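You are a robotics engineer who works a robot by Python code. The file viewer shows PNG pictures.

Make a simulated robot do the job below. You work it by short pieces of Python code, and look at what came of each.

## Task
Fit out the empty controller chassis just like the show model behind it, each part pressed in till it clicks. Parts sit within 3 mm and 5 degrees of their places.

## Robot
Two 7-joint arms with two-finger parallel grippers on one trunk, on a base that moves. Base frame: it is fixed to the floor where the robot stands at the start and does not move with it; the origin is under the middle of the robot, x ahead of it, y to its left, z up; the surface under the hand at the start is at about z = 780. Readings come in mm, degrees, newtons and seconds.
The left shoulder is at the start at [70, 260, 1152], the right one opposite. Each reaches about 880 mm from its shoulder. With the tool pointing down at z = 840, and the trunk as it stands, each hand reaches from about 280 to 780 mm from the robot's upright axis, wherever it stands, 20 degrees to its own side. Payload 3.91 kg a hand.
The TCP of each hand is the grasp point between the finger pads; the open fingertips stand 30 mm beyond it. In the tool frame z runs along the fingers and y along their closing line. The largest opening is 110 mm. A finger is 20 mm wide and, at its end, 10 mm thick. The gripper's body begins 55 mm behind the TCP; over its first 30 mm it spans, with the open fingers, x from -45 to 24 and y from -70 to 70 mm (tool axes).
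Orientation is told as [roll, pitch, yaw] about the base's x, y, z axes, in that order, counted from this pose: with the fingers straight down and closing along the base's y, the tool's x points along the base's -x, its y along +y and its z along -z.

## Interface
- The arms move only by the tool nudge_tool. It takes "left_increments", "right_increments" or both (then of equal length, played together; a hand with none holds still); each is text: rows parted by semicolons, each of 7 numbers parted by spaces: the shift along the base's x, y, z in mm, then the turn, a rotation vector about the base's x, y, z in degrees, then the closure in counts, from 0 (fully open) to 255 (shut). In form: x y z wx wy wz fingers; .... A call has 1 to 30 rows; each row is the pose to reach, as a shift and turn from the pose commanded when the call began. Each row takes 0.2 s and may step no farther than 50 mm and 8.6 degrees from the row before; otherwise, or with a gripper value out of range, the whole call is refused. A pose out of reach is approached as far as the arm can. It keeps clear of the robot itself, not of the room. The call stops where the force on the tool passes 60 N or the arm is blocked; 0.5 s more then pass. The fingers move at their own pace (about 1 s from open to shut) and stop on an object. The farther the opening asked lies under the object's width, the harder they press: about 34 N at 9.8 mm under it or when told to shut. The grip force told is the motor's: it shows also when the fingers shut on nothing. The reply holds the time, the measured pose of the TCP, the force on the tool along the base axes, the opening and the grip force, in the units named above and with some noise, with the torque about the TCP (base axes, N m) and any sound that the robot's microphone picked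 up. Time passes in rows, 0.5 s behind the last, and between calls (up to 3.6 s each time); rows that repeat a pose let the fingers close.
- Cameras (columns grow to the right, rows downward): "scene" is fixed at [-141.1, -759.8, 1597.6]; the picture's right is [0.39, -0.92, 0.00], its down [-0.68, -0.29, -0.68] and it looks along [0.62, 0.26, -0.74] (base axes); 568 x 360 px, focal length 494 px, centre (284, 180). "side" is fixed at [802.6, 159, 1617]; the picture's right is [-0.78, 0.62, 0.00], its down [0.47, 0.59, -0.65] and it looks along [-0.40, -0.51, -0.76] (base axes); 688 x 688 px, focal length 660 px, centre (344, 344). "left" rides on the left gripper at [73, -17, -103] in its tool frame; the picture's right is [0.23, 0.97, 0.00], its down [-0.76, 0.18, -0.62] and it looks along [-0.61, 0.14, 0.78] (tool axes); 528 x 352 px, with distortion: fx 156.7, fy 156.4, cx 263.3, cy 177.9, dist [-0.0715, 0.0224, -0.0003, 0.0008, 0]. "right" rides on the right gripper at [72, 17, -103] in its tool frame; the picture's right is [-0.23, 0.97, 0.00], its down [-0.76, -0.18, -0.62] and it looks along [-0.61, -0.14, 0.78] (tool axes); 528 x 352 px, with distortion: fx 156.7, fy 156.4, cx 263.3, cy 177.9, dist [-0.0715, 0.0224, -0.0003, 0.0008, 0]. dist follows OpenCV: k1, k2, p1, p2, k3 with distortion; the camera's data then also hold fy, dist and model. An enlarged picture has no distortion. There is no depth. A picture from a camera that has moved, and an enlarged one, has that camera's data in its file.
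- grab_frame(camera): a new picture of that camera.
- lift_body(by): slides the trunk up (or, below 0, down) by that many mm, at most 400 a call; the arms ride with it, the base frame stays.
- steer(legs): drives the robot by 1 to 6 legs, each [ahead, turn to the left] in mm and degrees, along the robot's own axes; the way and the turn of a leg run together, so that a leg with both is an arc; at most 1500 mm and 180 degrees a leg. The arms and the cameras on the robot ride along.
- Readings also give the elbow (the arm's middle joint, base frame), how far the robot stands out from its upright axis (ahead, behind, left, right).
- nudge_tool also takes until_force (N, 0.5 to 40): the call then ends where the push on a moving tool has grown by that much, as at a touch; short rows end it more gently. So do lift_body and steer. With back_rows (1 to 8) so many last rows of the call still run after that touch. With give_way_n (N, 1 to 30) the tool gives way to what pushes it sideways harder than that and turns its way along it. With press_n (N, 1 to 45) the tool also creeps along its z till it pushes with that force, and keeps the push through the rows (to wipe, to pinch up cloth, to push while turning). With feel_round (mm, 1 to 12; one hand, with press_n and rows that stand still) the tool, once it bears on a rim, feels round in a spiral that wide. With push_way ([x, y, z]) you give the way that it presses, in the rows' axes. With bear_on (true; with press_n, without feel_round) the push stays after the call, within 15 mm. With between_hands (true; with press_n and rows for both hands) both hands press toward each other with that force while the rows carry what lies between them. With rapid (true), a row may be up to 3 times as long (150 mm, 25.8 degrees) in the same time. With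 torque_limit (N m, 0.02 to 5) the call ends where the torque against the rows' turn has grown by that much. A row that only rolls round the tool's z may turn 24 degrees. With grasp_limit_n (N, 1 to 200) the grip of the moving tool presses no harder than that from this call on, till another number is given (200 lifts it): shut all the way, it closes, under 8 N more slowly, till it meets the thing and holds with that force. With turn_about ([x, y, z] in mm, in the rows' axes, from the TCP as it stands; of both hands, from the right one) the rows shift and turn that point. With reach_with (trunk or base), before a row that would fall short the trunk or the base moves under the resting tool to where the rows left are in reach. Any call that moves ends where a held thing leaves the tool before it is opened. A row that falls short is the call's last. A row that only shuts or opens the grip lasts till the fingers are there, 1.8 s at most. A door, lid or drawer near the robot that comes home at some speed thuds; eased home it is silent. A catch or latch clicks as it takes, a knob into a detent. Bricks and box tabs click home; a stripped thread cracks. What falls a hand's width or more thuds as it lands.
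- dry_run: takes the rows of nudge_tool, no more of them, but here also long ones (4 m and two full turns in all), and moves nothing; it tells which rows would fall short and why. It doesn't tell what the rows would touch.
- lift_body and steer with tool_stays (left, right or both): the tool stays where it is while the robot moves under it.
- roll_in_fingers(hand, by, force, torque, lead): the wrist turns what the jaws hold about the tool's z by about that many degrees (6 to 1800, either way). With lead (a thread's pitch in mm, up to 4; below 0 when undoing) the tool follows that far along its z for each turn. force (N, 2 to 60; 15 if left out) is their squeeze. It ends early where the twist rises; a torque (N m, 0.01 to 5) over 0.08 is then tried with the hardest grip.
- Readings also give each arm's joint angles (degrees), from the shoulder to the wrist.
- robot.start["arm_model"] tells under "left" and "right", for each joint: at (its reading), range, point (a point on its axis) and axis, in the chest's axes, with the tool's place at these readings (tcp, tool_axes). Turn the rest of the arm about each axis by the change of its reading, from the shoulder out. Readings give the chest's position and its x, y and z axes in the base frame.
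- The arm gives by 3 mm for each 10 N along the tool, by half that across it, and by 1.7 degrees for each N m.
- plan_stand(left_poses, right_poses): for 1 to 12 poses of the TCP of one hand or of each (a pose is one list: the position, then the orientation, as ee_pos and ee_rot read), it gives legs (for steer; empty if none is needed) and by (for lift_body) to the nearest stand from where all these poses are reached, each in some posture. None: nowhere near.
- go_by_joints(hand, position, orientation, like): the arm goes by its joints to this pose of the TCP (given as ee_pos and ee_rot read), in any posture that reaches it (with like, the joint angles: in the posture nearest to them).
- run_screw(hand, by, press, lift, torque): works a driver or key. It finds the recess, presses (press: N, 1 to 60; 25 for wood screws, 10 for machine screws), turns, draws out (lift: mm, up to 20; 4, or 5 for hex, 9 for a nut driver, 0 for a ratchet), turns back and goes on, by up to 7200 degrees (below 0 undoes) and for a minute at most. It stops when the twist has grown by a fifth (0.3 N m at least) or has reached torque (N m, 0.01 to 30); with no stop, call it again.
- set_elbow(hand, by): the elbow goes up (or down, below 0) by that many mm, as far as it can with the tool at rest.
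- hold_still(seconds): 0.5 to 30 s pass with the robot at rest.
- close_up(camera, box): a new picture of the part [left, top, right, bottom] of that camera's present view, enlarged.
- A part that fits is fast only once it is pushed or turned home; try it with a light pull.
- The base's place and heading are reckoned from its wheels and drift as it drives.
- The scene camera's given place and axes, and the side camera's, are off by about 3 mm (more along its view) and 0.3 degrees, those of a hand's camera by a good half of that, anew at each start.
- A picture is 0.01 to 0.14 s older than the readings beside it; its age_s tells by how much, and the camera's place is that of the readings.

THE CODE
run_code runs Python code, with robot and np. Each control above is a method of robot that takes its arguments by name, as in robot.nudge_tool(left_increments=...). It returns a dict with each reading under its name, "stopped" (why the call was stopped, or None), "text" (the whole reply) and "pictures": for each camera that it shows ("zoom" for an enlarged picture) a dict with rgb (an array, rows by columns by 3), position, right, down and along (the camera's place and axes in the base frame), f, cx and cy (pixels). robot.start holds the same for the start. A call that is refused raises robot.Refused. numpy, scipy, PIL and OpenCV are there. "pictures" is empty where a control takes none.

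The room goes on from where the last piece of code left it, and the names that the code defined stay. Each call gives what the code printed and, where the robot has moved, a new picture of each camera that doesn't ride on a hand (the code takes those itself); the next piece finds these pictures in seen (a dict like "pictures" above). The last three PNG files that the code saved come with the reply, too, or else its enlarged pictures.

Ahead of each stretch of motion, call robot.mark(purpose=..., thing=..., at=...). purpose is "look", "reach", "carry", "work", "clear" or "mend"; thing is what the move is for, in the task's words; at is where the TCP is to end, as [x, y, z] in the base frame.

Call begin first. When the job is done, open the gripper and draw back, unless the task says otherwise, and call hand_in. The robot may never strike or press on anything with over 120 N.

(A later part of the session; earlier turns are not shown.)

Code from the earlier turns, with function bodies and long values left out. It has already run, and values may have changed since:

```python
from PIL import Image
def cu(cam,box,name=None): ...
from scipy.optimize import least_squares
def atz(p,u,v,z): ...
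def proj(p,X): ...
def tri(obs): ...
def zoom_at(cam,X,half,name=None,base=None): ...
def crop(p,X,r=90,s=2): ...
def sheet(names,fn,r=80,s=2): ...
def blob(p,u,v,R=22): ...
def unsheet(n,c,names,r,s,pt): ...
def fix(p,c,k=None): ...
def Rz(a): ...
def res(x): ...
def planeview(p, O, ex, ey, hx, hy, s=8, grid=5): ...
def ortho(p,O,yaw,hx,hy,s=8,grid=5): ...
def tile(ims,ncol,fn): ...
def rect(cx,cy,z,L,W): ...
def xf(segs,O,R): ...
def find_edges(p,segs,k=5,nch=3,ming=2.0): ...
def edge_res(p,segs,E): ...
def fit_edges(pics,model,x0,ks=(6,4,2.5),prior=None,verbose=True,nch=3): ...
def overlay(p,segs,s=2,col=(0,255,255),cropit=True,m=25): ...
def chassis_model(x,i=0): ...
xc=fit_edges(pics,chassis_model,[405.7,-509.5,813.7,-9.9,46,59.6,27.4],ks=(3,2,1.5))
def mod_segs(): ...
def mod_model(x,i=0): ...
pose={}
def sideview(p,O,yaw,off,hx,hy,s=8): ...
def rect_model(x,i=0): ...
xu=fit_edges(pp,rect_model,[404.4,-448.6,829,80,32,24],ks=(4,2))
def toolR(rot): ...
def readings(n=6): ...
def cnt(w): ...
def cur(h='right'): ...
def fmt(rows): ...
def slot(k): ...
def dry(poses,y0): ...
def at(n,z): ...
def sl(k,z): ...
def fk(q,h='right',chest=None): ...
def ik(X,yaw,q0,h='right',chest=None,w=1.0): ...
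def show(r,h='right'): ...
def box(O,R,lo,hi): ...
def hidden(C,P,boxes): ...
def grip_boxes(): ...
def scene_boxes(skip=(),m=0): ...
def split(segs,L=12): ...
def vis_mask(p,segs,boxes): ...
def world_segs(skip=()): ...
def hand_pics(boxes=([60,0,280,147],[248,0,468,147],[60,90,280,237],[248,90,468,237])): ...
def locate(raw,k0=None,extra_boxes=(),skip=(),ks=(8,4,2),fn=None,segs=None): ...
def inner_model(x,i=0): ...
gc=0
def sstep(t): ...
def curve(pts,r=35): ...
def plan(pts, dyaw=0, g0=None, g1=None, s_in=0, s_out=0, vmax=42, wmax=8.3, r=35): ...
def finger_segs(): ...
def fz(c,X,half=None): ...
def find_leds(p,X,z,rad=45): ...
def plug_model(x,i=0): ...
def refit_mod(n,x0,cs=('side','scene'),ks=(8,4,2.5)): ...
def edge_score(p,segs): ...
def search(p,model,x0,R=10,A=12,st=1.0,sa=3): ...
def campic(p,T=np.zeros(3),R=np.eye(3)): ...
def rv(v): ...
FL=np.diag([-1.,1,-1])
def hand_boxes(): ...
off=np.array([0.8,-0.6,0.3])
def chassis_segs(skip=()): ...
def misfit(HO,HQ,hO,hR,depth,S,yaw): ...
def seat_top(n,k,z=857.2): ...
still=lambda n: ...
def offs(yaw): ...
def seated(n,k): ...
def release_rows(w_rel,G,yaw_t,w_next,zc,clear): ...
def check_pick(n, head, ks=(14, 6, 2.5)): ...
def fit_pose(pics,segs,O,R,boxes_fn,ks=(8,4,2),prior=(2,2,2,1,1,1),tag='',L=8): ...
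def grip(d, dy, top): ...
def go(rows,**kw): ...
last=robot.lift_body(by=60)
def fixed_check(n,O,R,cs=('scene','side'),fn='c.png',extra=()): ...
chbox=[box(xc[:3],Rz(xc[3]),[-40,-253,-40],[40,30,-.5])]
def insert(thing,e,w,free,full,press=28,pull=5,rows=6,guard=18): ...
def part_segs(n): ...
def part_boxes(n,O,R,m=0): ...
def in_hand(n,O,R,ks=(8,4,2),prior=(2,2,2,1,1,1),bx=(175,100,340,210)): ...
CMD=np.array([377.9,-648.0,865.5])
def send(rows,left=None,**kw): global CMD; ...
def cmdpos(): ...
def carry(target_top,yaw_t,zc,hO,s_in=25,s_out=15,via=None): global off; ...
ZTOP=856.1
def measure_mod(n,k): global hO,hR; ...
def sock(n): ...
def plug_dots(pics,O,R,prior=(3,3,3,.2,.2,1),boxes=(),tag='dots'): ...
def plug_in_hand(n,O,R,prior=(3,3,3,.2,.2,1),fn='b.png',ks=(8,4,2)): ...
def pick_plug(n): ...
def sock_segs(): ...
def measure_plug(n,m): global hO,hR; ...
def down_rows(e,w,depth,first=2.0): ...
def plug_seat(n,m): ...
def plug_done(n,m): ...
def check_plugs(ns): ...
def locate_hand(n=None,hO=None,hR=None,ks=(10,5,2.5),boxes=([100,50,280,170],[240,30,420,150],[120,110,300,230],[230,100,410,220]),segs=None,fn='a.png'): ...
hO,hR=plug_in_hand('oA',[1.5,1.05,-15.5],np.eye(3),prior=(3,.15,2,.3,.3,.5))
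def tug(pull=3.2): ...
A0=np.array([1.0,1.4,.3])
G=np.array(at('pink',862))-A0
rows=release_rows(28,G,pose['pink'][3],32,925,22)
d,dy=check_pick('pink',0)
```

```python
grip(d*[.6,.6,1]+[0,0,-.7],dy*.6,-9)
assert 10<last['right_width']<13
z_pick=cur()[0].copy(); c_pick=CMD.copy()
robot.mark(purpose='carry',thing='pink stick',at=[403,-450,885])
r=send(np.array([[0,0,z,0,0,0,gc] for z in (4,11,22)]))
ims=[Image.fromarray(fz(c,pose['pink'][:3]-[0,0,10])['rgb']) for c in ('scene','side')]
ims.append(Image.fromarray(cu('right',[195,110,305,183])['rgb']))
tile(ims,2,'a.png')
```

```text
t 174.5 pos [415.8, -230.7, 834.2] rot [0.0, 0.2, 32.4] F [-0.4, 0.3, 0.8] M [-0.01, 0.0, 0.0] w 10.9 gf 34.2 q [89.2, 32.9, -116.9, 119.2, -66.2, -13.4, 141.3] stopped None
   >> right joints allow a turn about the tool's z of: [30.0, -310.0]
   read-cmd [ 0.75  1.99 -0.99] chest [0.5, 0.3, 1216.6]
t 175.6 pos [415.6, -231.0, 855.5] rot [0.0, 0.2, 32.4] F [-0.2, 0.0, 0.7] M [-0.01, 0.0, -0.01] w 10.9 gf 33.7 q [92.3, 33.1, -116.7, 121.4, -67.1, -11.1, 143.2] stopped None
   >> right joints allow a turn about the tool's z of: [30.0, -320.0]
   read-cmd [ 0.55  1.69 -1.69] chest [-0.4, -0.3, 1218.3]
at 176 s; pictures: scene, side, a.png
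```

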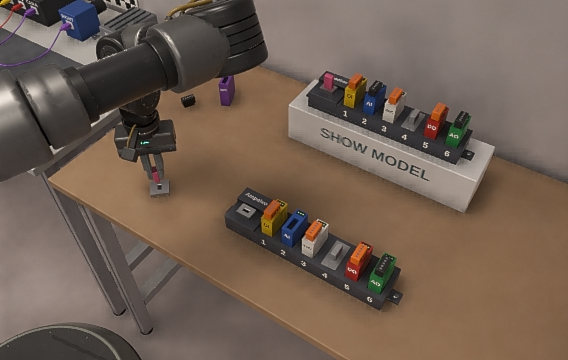

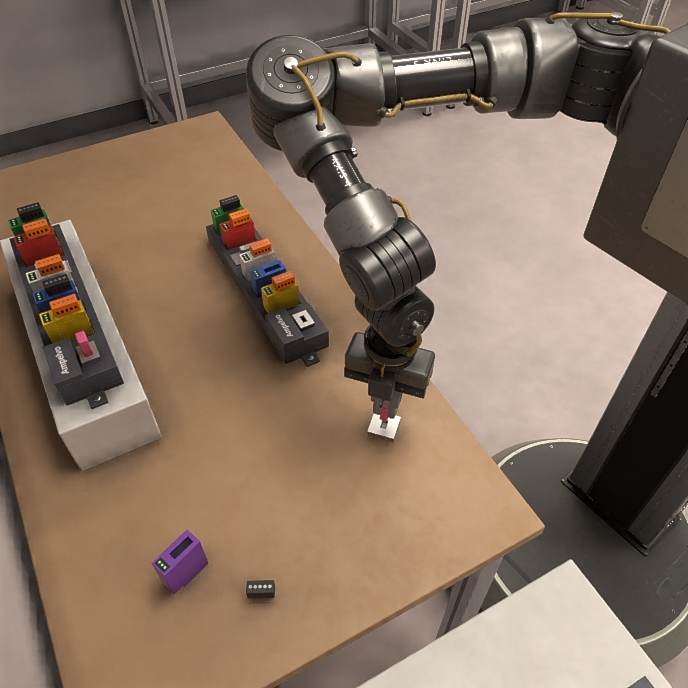

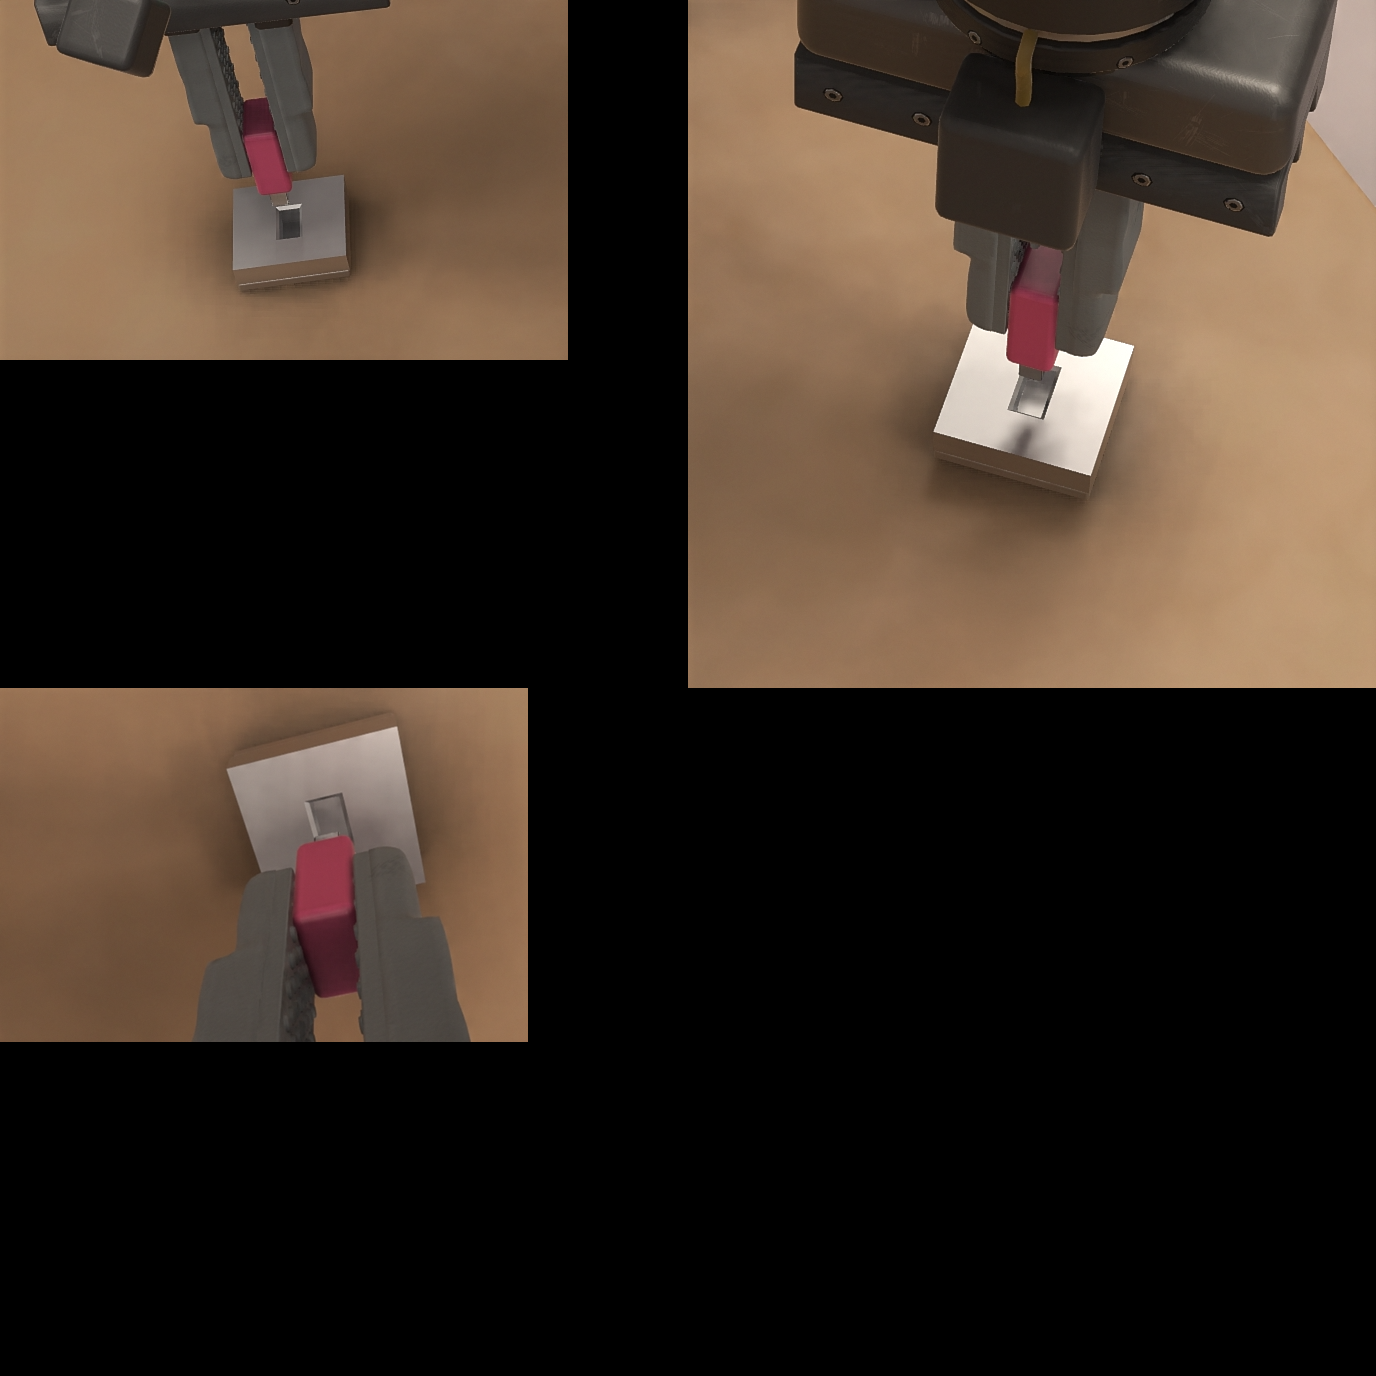

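```python
A=lambda *v: np.array(v,float)
def pink_model(x,i=0):
    X,Y,Z,a,hb,ht,wt,lt=x
    sgn=[-1,1][i]
    s=[(A(sgn*9.55,y,-3),A(sgn*9.55,y,-hb+3)) for y in (-5.9,5.9)]+[(A(sgn*9.55,-4,-hb+.45),A(sgn*9.55,4,-hb+.45)),(A(-sgn*9.55,-4,-.45),A(-sgn*9.55,4,-.45))]
    s+=[(A(sgn*lt/2,-wt/2,-ht),A(sgn*lt/2,wt/2,-ht))]+[(A(sgn*lt/2,y,-ht),A(sgn*lt/2,y,-ht+5)) for y in (-wt/2,wt/2)]
    return xf(s,A(X,Y,Z),Rz(a))
pp=[fz(c,pose['pink'][:3]) for c in ('scene','side')]
x0=[416.9,-230.8,845,32.5,30,40.5,5.2,12.2]
tile([overlay(p,pink_model(x0,i),s=5,m=25) for i,p in enumerate(pp)],2,'a.png')
def part_segs_pink():
    s=[(A(-9.55,y,-3),A(-9.55,y,-26)) for y in (-5.8,5.8)]+[(A(-9.55,-4,-29.55),A(-9.55,4,-29.55)),(A(9.55,-4,-.45),A(9.55,4,-.45)),(A(-9.55,-4,-.45),A(-9.55,4,-.45)),(A(-8,-5.7,-.5),A(8,-5.7,-.5))]
    return s+[(A(-6.1,-2.6,-40.5),A(-6.1,2.6,-40.5))]
ph=campic(cu('right',[205,120,293,179]),R=FL)
hO,hR,V=fit_pose([ph],part_segs_pink(),A(1.3,.95,-10),np.eye(3),lambda O,R:[],(12,6,3),(2,.1,1,.1,.3,.1),'pink')
overlay(ph,V[0],s=2,cropit=False).save('b.png')
O_,R_,V=fit_pose([ph],rect(0,0,0,40,40),A(1.3,.95,-63.5),np.eye(3),lambda O,R:hand_boxes(),(12,6,3),(2,2,1,.1,.1,1),'holder')
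```

```text
pink pos [ 3.28  1.13 -9.66] rot [ 0.02  0.52 -0.04] n [12] of [12] med 0.39
  holder pos [  1.9    0.76 -64.07] rot [ 0.   -0.01  0.51] n [7] of [9] med 0.1
at 176 s; pictures: a.png, b.png
```

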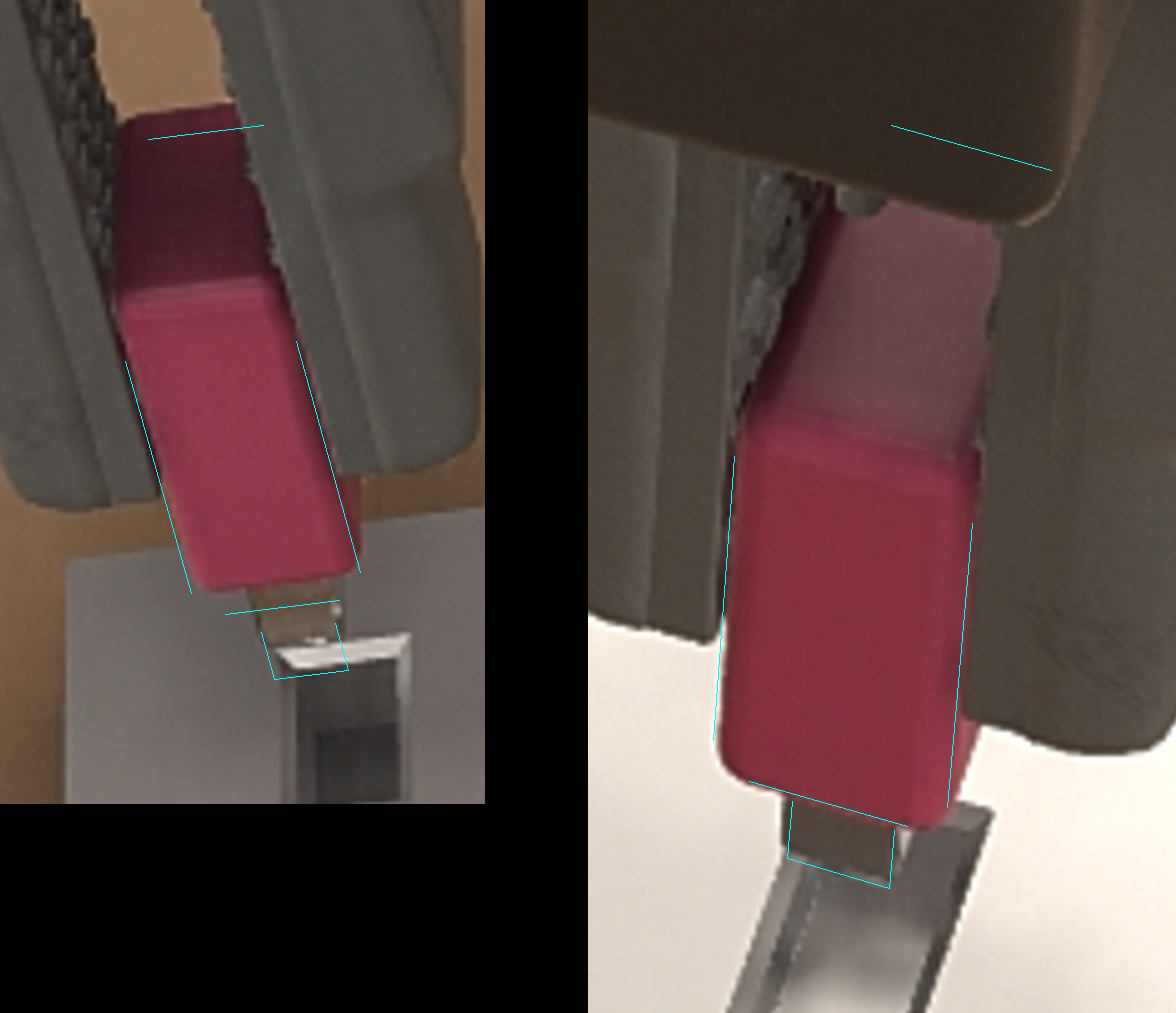

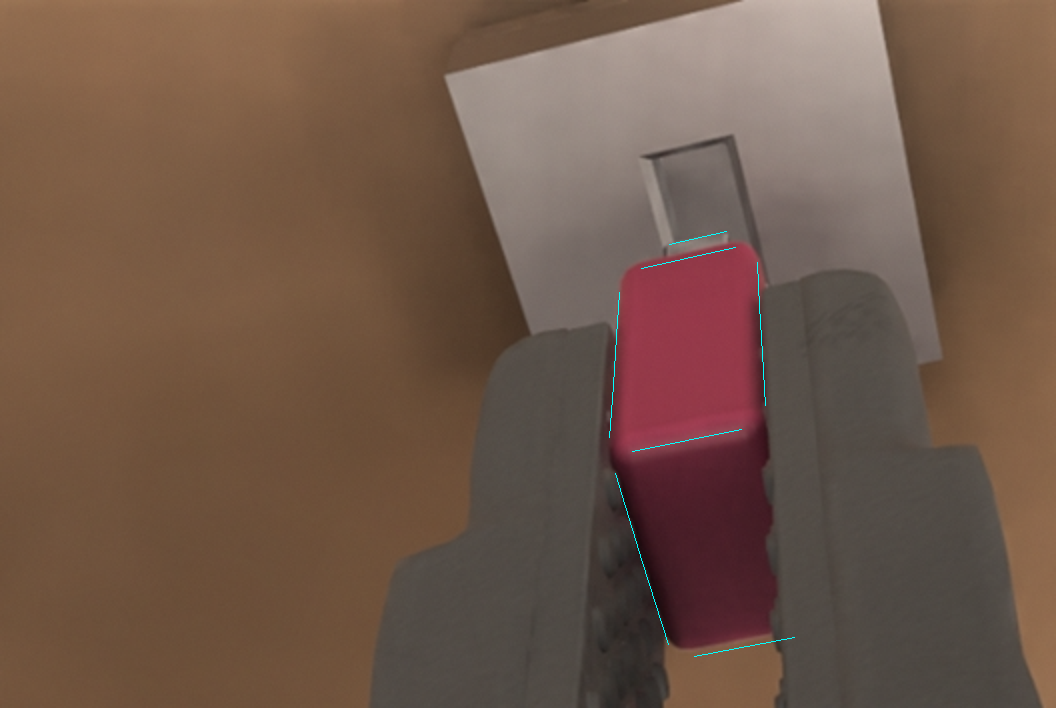

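```python
hO=A(2.9,1.05,-9.5); hR=np.eye(3)
PORT=xu[:3].copy()
A0=np.array([1.4,1.7,-.5])
rows,G=carry(PORT+[0,0,39.5+6],xu[3],902,hO,s_in=3,s_out=15)
robot.mark(purpose='carry',thing='pink stick',at=G.tolist())
go(rows)
ps=sock_segs()+split(xf(rect(0,0,0,15.6,8.6),PORT,Rz(xu[3])),6)+split(rect_model(xu),6)
HO,HQ=locate_hand('pink',hO,hR,ks=(12,8,5,3,2),segs=ps,boxes=([170,20,350,140],[190,90,320,177]))
e,w=misfit(HO,HQ,hO,hR,39.5,PORT,xu[3])
O=HO+HQ@hO
def pink_all(O,R): return xf(part_segs('pink')+rect(0,0,-39.5,12.2,5.4),O,R)
tile([overlay(fz(c,PORT+[0,0,15]),pink_all(O,HQ),s=4,m=30) for c in ('scene','side')],2,'b.png')
```

```text
t 177.9 pos [403.2, -451.5, 883.2] rot [0.0, 0.0, 80.2] F [-0.3, -0.3, 0.0] M [-0.01, -0.02, -0.01] w 10.9 gf 34.1 q [102.5, 66.7, -123.1, 116.0, -68.3, -4.7, 56.8] stopped None
   >> right joints allow a turn about the tool's z of: [110.0, -230.0]
   read-cmd [ 0.27  0.04 -1.57] chest [-0.2, -0.6, 1218.3]
  hand: shift [ 1.08 -2.86  0.84] rot [0.67 0.52 0.44] n [51, 25] inliers 63
  foot minus hole [ 0.73 -1.93  6.25] turn [0.67 0.52 0.65]
at 178 s; pictures: scene, side, a.png, b.png
```

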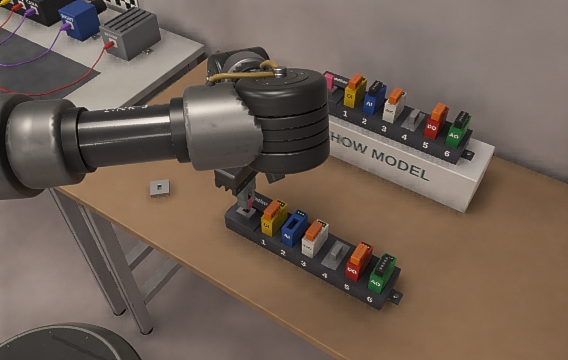

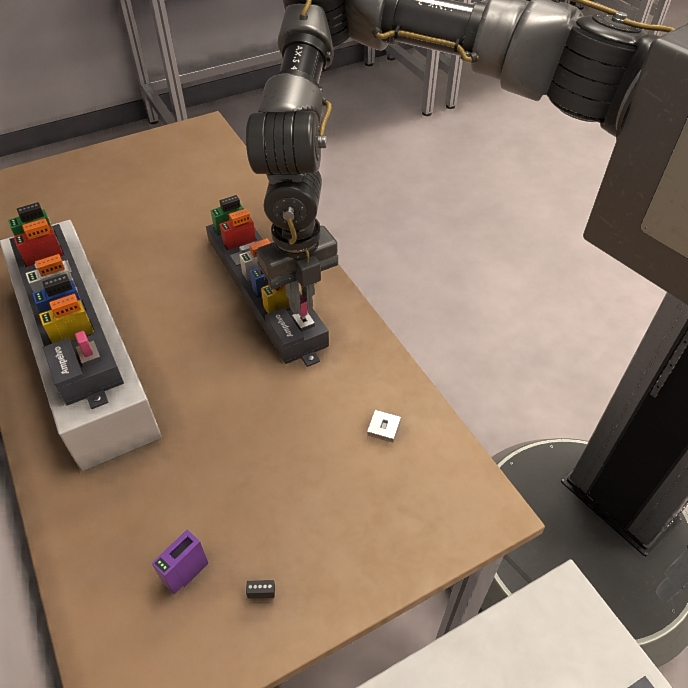

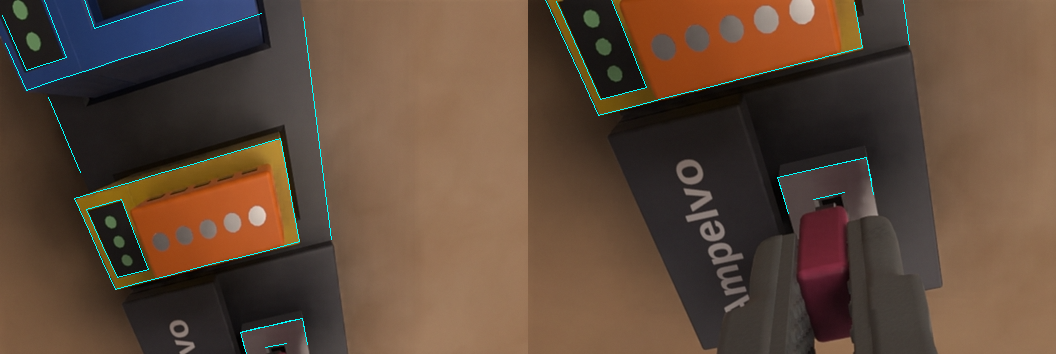

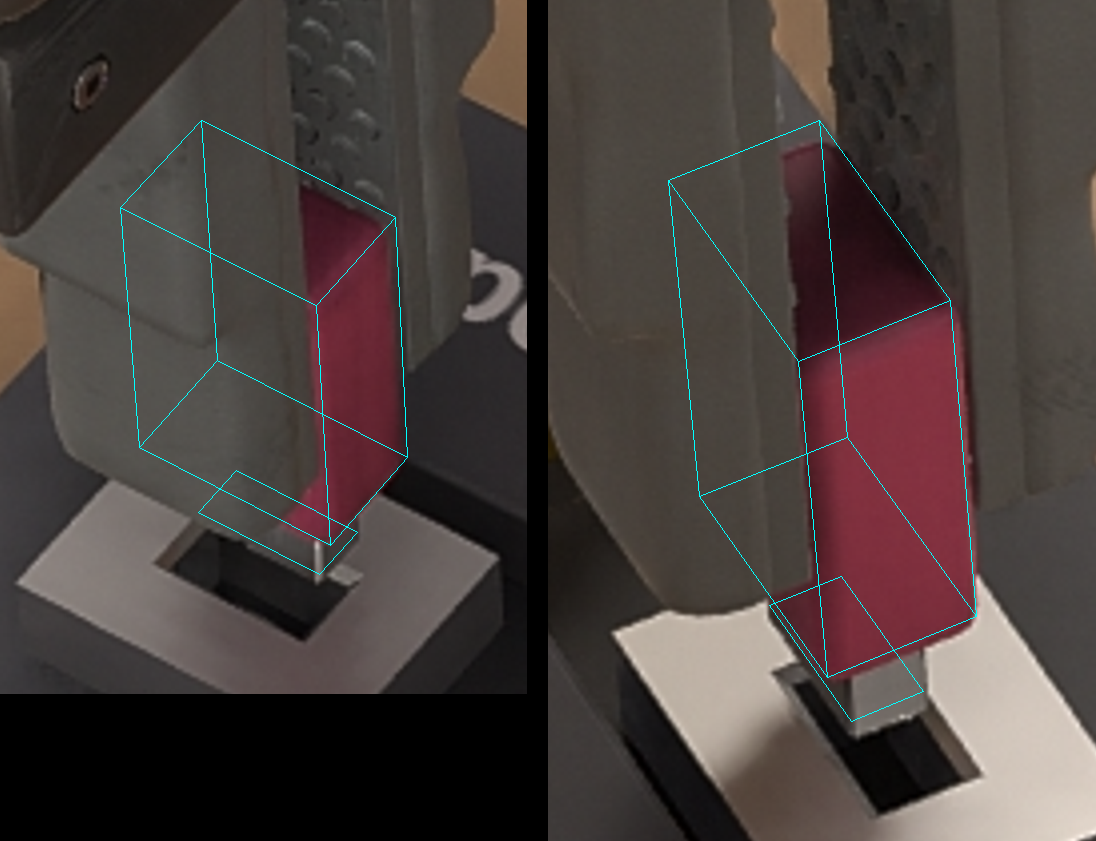

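```python
insert('pink stick',np.array([.6,-1.5,5.]),[0,0,.2],3,8.8,press=18,pull=2.6,guard=14)
O=PORT+[0,0,31.3]
tile([overlay(fz(c,PORT+[0,0,15]),xf(part_segs('pink'),O,Rz(xu[3])),s=4,m=30) for c in ('scene','side')],2,'b.png')
```

```text
t 179.0 pos [402.4, -450.4, 877.4] rot [-0.1, 0.1, 79.7] F [0.1, -3.2, 2.5] M [-0.16, 0.02, 0.0] w 10.9 gf 34.3 q [101.2, 66.3, -123.1, 115.9, -67.4, -5.8, 57.6] stopped None
   >> right joints allow a turn about the tool's z of: [110.0, -230.0]
   read-cmd [ 0.07 -0.36  0.63] chest [0.1, -1.3, 1217.9]
in by 0.8
t 180.4 pos [403.5, -449.1, 869.3] rot [-0.2, 0.3, 79.7] F [-0.5, -5.7, 16.6] M [-0.23, 0.02, -0.01] w 10.9 gf 33.9 q [99.9, 65.9, -123.2, 115.1, -66.4, -6.6, 57.0] stopped None
   >> right joints allow a turn about the tool's z of: [110.0, -230.0] | heard: snap
   read-cmd [1.17 0.94 6.97] chest [-1.2, 0.6, 1218.4]
in by 8.9 of 8.8
t 181.5 pos [403.6, -449.4, 869.3] rot [-0.1, 0.1, 79.6] F [0.6, -1.6, -3.5] M [-0.08, -0.01, 0.0] w 10.9 gf 33.6 q [100.0, 66.2, -122.9, 115.5, -66.7, -6.4, 57.2] stopped None
   >> right joints allow a turn about the tool's z of: [110.0, -230.0]
   read-cmd [ 1.27  0.64 -0.41] chest [-0.6, -0.4, 1217.6]
pull -3.5 rose 0.0
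at 181 s; pictures: scene, side, b.png
```

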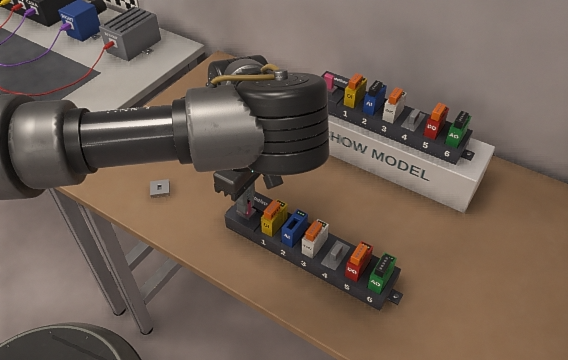

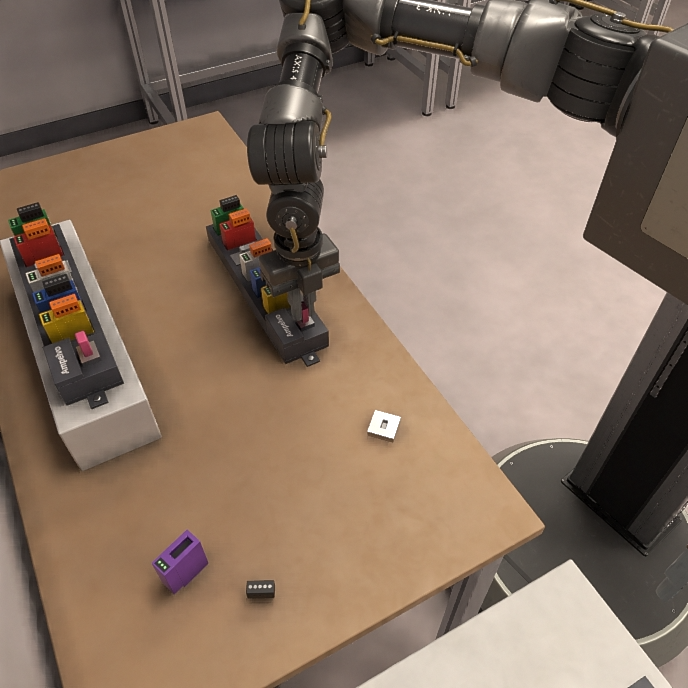

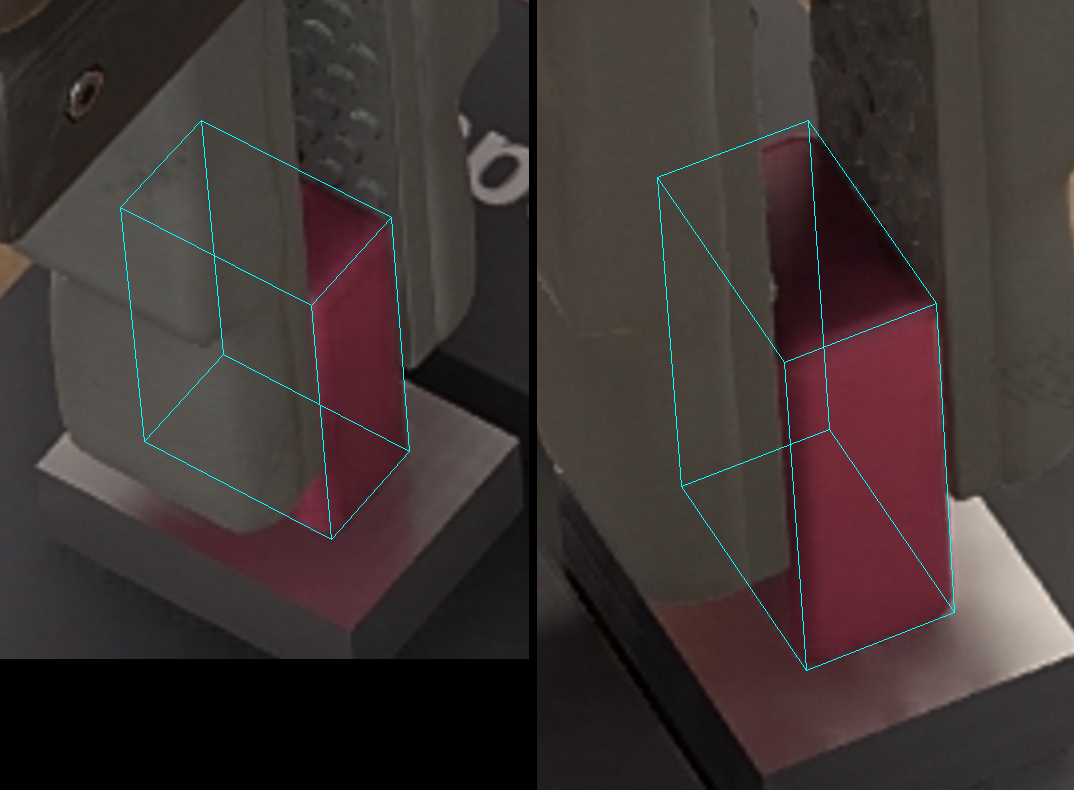

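```python
pose['pink']=np.array([*(PORT+[0,0,31.3]),xu[3]])
A0=np.array([1.5,1.2,0.])
G=np.array(at('kB',846))-A0
rows=release_rows(26,G,pose['kB'][3],36,922,28)
t=robot.dry_run(right_increments=fmt(np.vstack([rows,rows[-1]-[0,0,26,0,0,0,0]])))['text']; print(t)
robot.mark(purpose='reach',thing='black plug',at=[*G[:2].tolist(),822])
lowered=0
if 'every row' in t: go(rows)
else:
    rows=release_rows(26,G+[0,0,60],pose['kB'][3],36,922,28)
    go(rows)
    last=robot.lift_body(by=-60); show(last); CMD[2]-=60; lowered=60
d,dy=pick_plug('kB')
```

```text
right hand would fall short: row 15, 16, 17 (row 15: joint 3 at its end (1 is at the shoulder); short by 9.0 mm and 1.0 degrees; another posture of the arm reaches the last pose; with reach_with the robot looks for a place from which the rows are in reach)
t 185.4 pos [695.8, -136.4, 907.0] rot [-0.2, -0.3, 143.2] F [1.2, 0.4, 0.5] M [-0.01, 0.01, 0.01] w 35.9 gf 0.1 q [92.4, -9.1, -144.0, 28.0, -59.3, 47.6, -3.7] stopped None
   >> right joints allow a turn about the tool's z of: [180.0, -170.0]
   read-cmd [-0.77  3.41  1.  ] chest [-0.6, -0.3, 1216.9]
t 186.8 pos [696.3, -136.7, 848.2] rot [-0.2, -0.2, 143.2] F [0.8, 0.3, -0.9] M [-0.01, 0.03, -0.01] w 35.9 gf 0.0 q [92.4, -9.0, -144.2, 28.4, -58.7, 47.6, -3.1] stopped None
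  edges pos [  0.55   3.35 -42.02] rot [-0.02 -0.   -0.04] n [23] of [24] med 0.22
  dots [  1.07   3.22 -42.85] [ 0.    0.07 -0.39] n 4 rms 0.35
  part from fingers [ -1.04  -1.87 -42.86] yaw -0.59
at 187 s; pictures: scene, side, a.png
```

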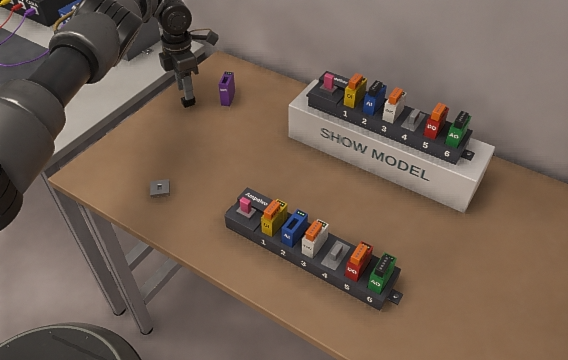

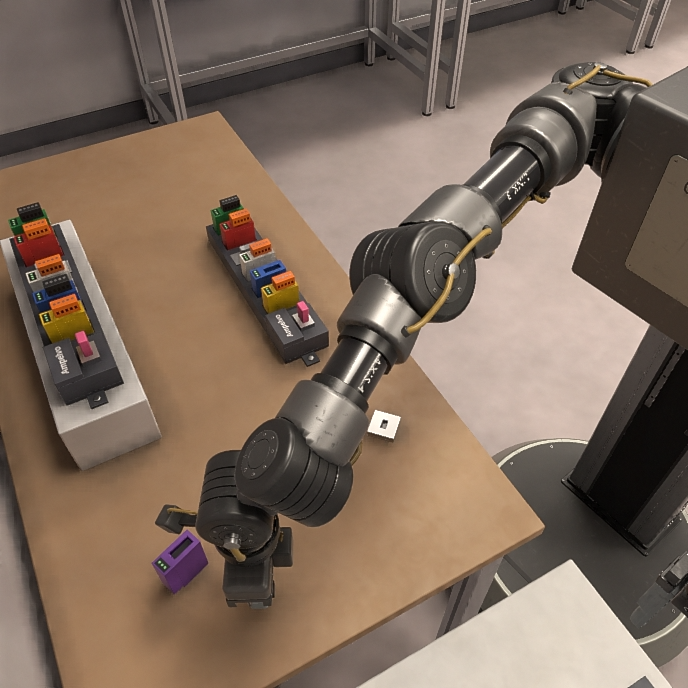

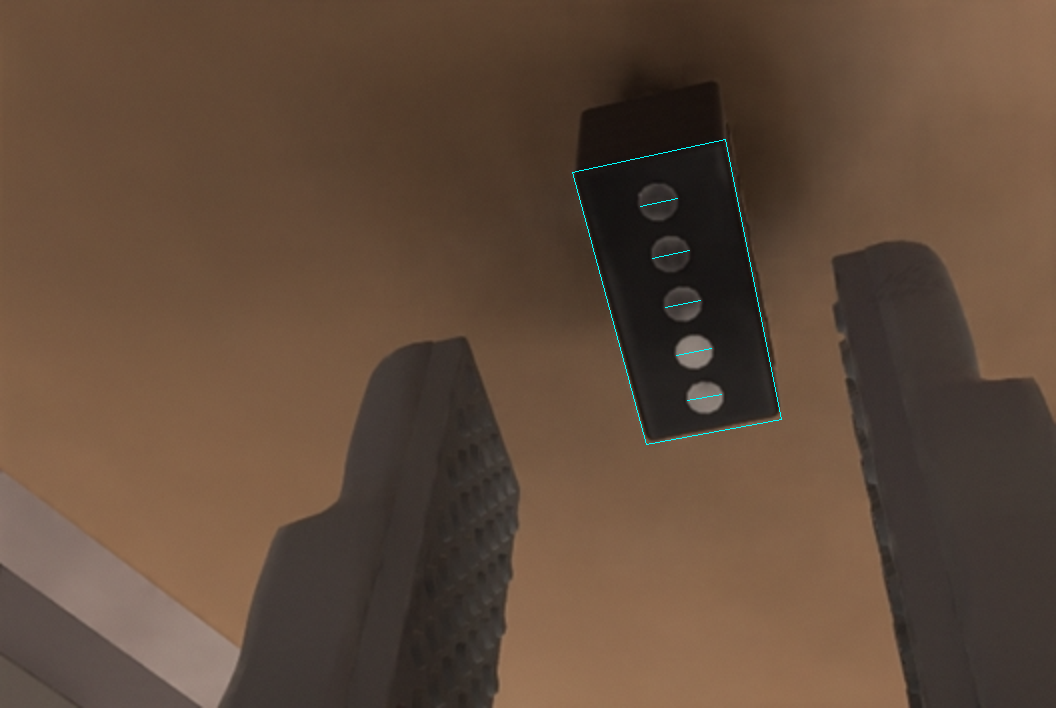

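```python
print(robot.dry_run(right_increments='-1 -2 -27 0 0 0 170')['text'])
grip(d*[.85,.85,1]+[0,0,.6],dy*.5,-15.5)
assert 14<last['right_width']<17
hO,hR=plug_in_hand('kB',[1.5,1.05,-15.5],np.eye(3),prior=(3,.15,2,.3,.3,.5))
A0=np.array([2.0,1.6,.5])
rows,G=carry(sock('blue')+[0,0,25.4+6],xc[3]+180.1,930,hO,s_in=20,s_out=60)
robot.mark(purpose='carry',thing='black plug',at=G.tolist())
t=robot.dry_run(right_increments=fmt(rows))['text']; print(t)
if 'every row' not in t:
    last=robot.lift_body(by=60); show(last); CMD[2]+=60
    rows,G=carry(sock('blue')+[0,0,25.4+6],xc[3]+180.1,930,hO,s_in=3,s_out=60)
go(rows)
e,w,e2,w2=measure_plug('kB','blue')
```

```text
every row is in reach
t 188.2 pos [695.0, -139.3, 818.7] rot [0.0, -0.3, 142.8] F [0.3, 0.6, 0.0] M [0.0, 0.0, 0.02] w 14.8 gf 34.2 q [89.2, -9.5, -145.9, 26.2, -56.1, 47.6, -1.4] stopped None
   >> right joints allow a turn about the tool's z of: [180.0, -170.0]
   read-cmd [-0.69  2.1  -0.54] chest [0.6, 0.3, 1157.6]
  edges pos [  0.77   0.73 -14.9 ] rot [-0.    0.   -0.03] n [11] of [13] med 0.43
  dots [  0.17   0.91 -13.52] [0.   0.1  0.17] n 5 rms 0.09
every row is in reach
t 192.3 pos [386.7, -552.2, 900.2] rot [0.1, 0.1, 170.3] F [0.3, 0.2, 0.3] M [0.02, 0.03, 0.0] w 14.8 gf 34.1 q [131.6, 76.6, -139.7, 108.6, -78.7, 5.4, -51.7] stopped None
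   >> right joints allow a turn about the tool's z of: [220.0, -120.0]
   read-cmd [-1.14  3.26 -0.36] chest [0.7, -0.5, 1156.7]
  edges pos [ -0.17   1.   -13.31] rot [ 0.01  0.01 -0.24] n [11] of [13] med 0.27
  dots [ -0.15   0.97 -13.07] [ 0.    0.19 -0.17] n 5 rms 0.07
  hand: shift [ 0.39 -0.17  0.01] rot [-0.01 -0.03  0.03] n [39, 47, 23, 24] inliers 103
  foot minus hole [0.34 1.59 6.43] turn [-0.18 -0.4   0.31]
  fixed cams pos [ 391.35 -552.62  887.22] rot [-0.14  0.56 -0.51] n [0, 11] of [0, 11] med 0.4
  foot minus hole [0.13 1.28 5.67] turn [-0.32  0.16 -0.21]
at 192 s; pictures: scene, side, b.png, a.png, c.png
```

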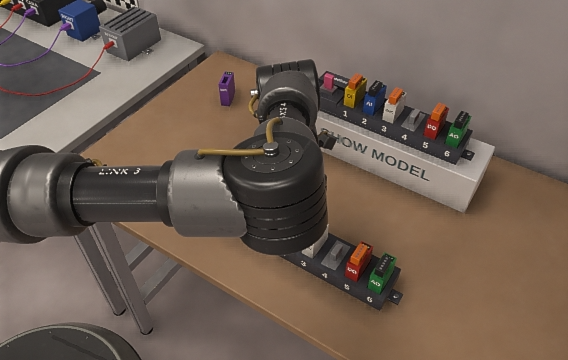

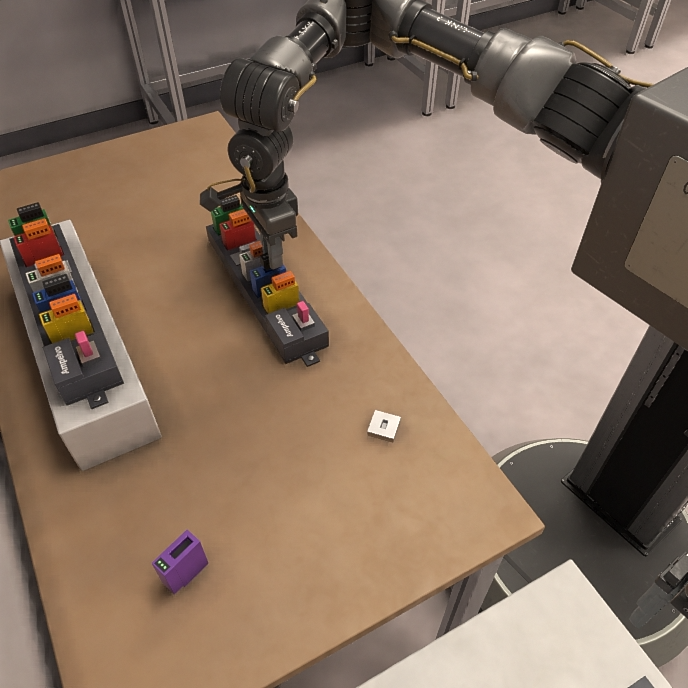

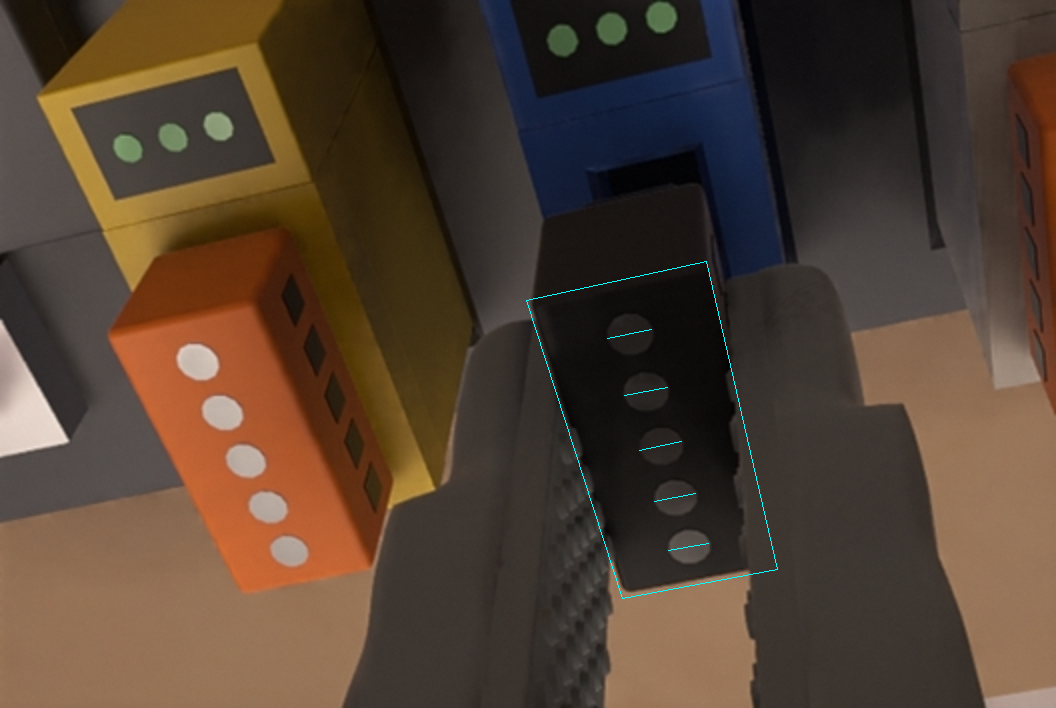

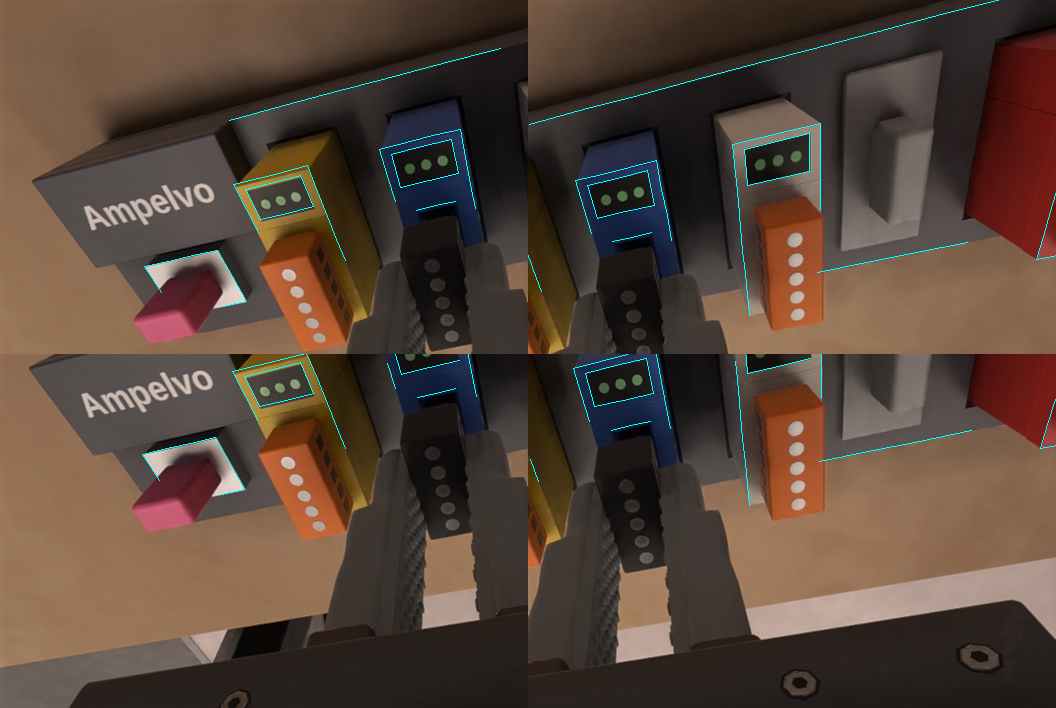

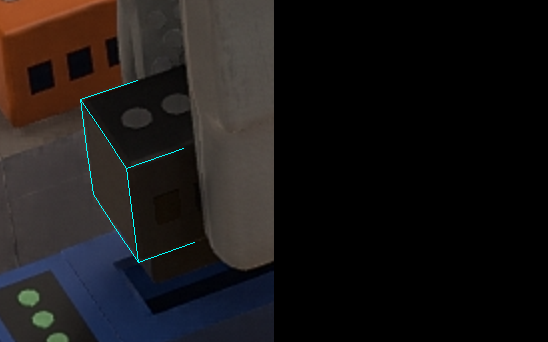

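```python
insert('black plug',np.array([.3,1.4,6.]),[0,0,0],3,7.4,press=20,pull=3.,guard=14)
O2=plug_seat('kB','blue')
```

```text
t 193.6 pos [387.0, -554.9, 892.3] rot [0.0, 0.0, 170.2] F [-0.8, -1.0, -0.8] M [-0.03, 0.03, -0.03] w 14.8 gf 33.9 q [125.8, 77.5, -134.7, 107.8, -78.7, 4.0, -52.4] stopped None
   >> right joints allow a turn about the tool's z of: [220.0, -120.0]
   read-cmd [-0.54  1.96  0.74] chest [0.3, -0.2, 1158.7]
in by 1.9
t 194.9 pos [386.6, -554.0, 887.5] rot [0.4, 0.0, 170.2] F [-4.7, -2.3, 18.9] M [-0.03, 0.25, 0.02] w 14.8 gf 33.9 q [124.5, 77.1, -134.7, 107.3, -77.7, 3.6, -52.5] stopped None
   >> right joints allow a turn about the tool's z of: [220.0, -120.0] | heard: snap
   read-cmd [-0.94  2.86  7.94] chest [-0.8, 1.8, 1159.3]
in by 6.7 of 7.4
t 195.8 pos [386.8, -554.4, 887.6] rot [0.0, -0.4, 170.3] F [-3.1, 2.2, 0.2] M [0.08, 0.16, -0.02] w 14.8 gf 33.9 q [124.7, 77.4, -134.5, 107.5, -78.2, 3.8, -52.6] stopped None
   >> right joints allow a turn about the tool's z of: [220.0, -120.0]
   read-cmd [-0.74  2.46 -0.39] chest [-0.5, -0.8, 1158.2]
t 196.2 pos [386.8, -554.5, 887.6] rot [0.0, -0.3, 170.3] F [-1.2, -0.4, -2.1] M [-0.02, 0.19, 0.01] w 14.8 gf 33.9 q [124.7, 77.4, -134.4, 107.6, -78.2, 3.8, -52.6] stopped None
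   >> right joints allow a turn about the tool's z of: [220.0, -120.0]
   read-cmd [-0.74  2.36 -1.39] chest [-0.3, -1.0, 1158.3]
pull -2.1 rose 0.1
  fixed cams pos [ 390.65 -553.89  873.68] rot [-0.22  0.23 -0.6 ] n [2, 11] of [8, 11] med 0.23
  top over module 17.54
at 196 s; pictures: scene, side, c.png
```

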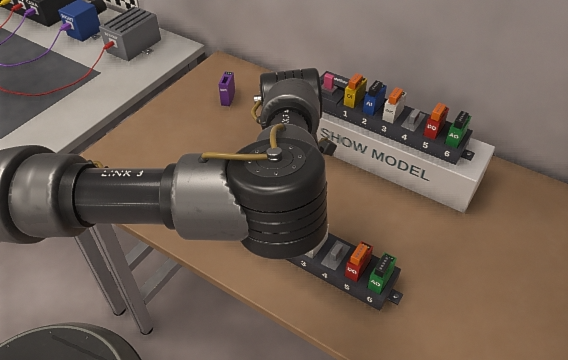

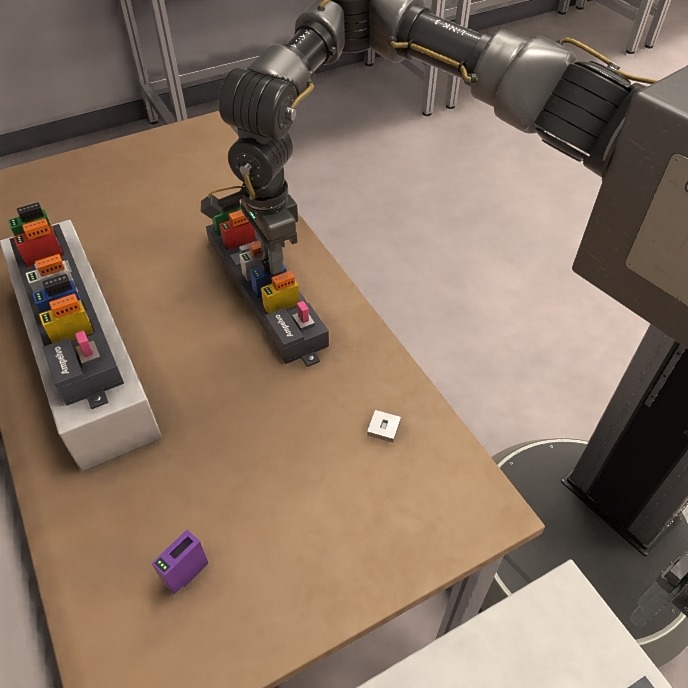

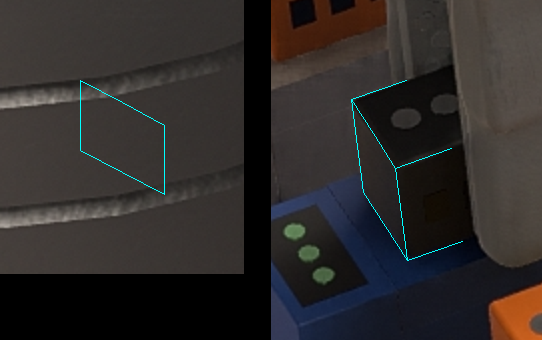

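```python
plug_done('kB','blue')
G=np.array([470,-320,1020.]); T=CMD.copy()
rows=plan([[0,0,930-T[2]],G-T],0,g0=cnt(27),r=18)
for r_ in rows: r_[6]=round(cnt(27)*(1-np.clip((r_[2]-35)/50,0,1)))
rows=np.vstack([[0,0,0,0,0,0,cnt(27)],rows])
robot.mark(purpose='clear',thing='black plug',at=G.tolist())
go(rows)
for n,k in [('yellow',1),('blue',2),('white',3),('red',5),('green',6)]:
    O,R=fixed_check(n,np.array([*slot(k)[:2],ZTOP]),Rz(xc[3]),extra=chbox); print(n,'off',O-[*slot(k)[:2],ZTOP])
check_plugs(['oA','kB','oC','oB','kA'])
O,R=fixed_check('cover',pose['cover'][:3],Rz(xc[3]),extra=chbox); print('cover off',O-pose['cover'][:3])
O,R=fixed_check('pink',pose['pink'][:3],Rz(xu[3])); print('pink off',O-pose['pink'][:3])
tile([Image.fromarray(cu('scene',b)['rgb']) for b in ([215,180,420,310],[295,55,500,185])],2,'a.png')
tile([Image.fromarray(cu('side',b)['rgb']) for b in ([180,190,360,370],[0,195,220,415])],2,'b.png')
```

```text
t 199.1 pos [471.8, -317.3, 1018.8] rot [0.4, 0.0, 170.2] F [0.2, -0.5, -0.1] M [0.01, -0.03, 0.04] w 109.7 gf 0.0 q [127.7, 42.3, -121.0, 115.9, -74.8, 22.4, -11.0] stopped None
   >> right joints allow a turn about the tool's z of: [180.0, -160.0]
   read-cmd [ 1.8  2.7 -1.2] chest [1.5, 0.4, 1157.5]
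  fixed cams pos [ 406.16 -509.58  856.17] rot [-0.08  0.22  0.35] n [32, 28] of [32, 28] med 0.16
yellow off [0.22 0.05 0.07]
  fixed cams pos [ 398.07 -554.88  856.17] rot [-0.02  0.12  0.2 ] n [32, 29] of [32, 29] med 0.22
blue off [0.09 0.06 0.07]
  fixed cams pos [ 390.37 -599.9   856.3 ] rot [-0.26  0.43 -0.06] n [32, 28] of [33, 34] med 0.16
white off [0.36 0.34 0.2 ]
  fixed cams pos [ 374.12 -690.87  856.13] rot [ 0.05  0.09 -0.03] n [39, 33] of [39, 38] med 0.19
red off [ 0.04 -0.02  0.03]
  fixed cams pos [ 366.28 -735.97  856.1 ] rot [-0.13  0.26 -0.07] n [38, 33] of [39, 33] med 0.18
green off [0.16 0.18 0.  ]
  oA nominal [ 399.28 -508.72  874.2 ] [ 398.84 -508.36  874.5 ] [0.04 0.25 0.35] n 8 rms 0.06
  kB nominal [ 391.15 -554.04  874.15] [ 390.71 -553.64  874.45] [0.01 0.04 0.31] n 10 rms 0.04
  oC nominal [ 382.75 -598.62  874.22] [ 383.13 -598.49  874.64] [0.07 0.4  0.35] n 10 rms 0.12
  oB nominal [ 366.58 -689.36  874.3 ] [ 366.72 -689.61  874.41] [ 0.02  0.09 -0.08] n 10 rms 0.05
  kA nominal [ 358.76 -734.72  874.1 ] [ 358.94 -734.65  874.45] [0.01 0.04 0.11] n 10 rms 0.05
  fixed cams pos [ 381.82 -645.47  836.76] rot [ 0.04 -0.15  0.05] n [34, 5] of [34, 14] med 0.12
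cover off [-0.22  0.07  0.16]
  fixed cams pos [ 404.4  -448.57  860.31] rot [0.21 0.02 0.07] n [21, 21] of [21, 21] med 0.28
pink off [-0.08 -0.13 -0.26]
at 199 s; pictures: scene, side, c.png, a.png, b.png
```

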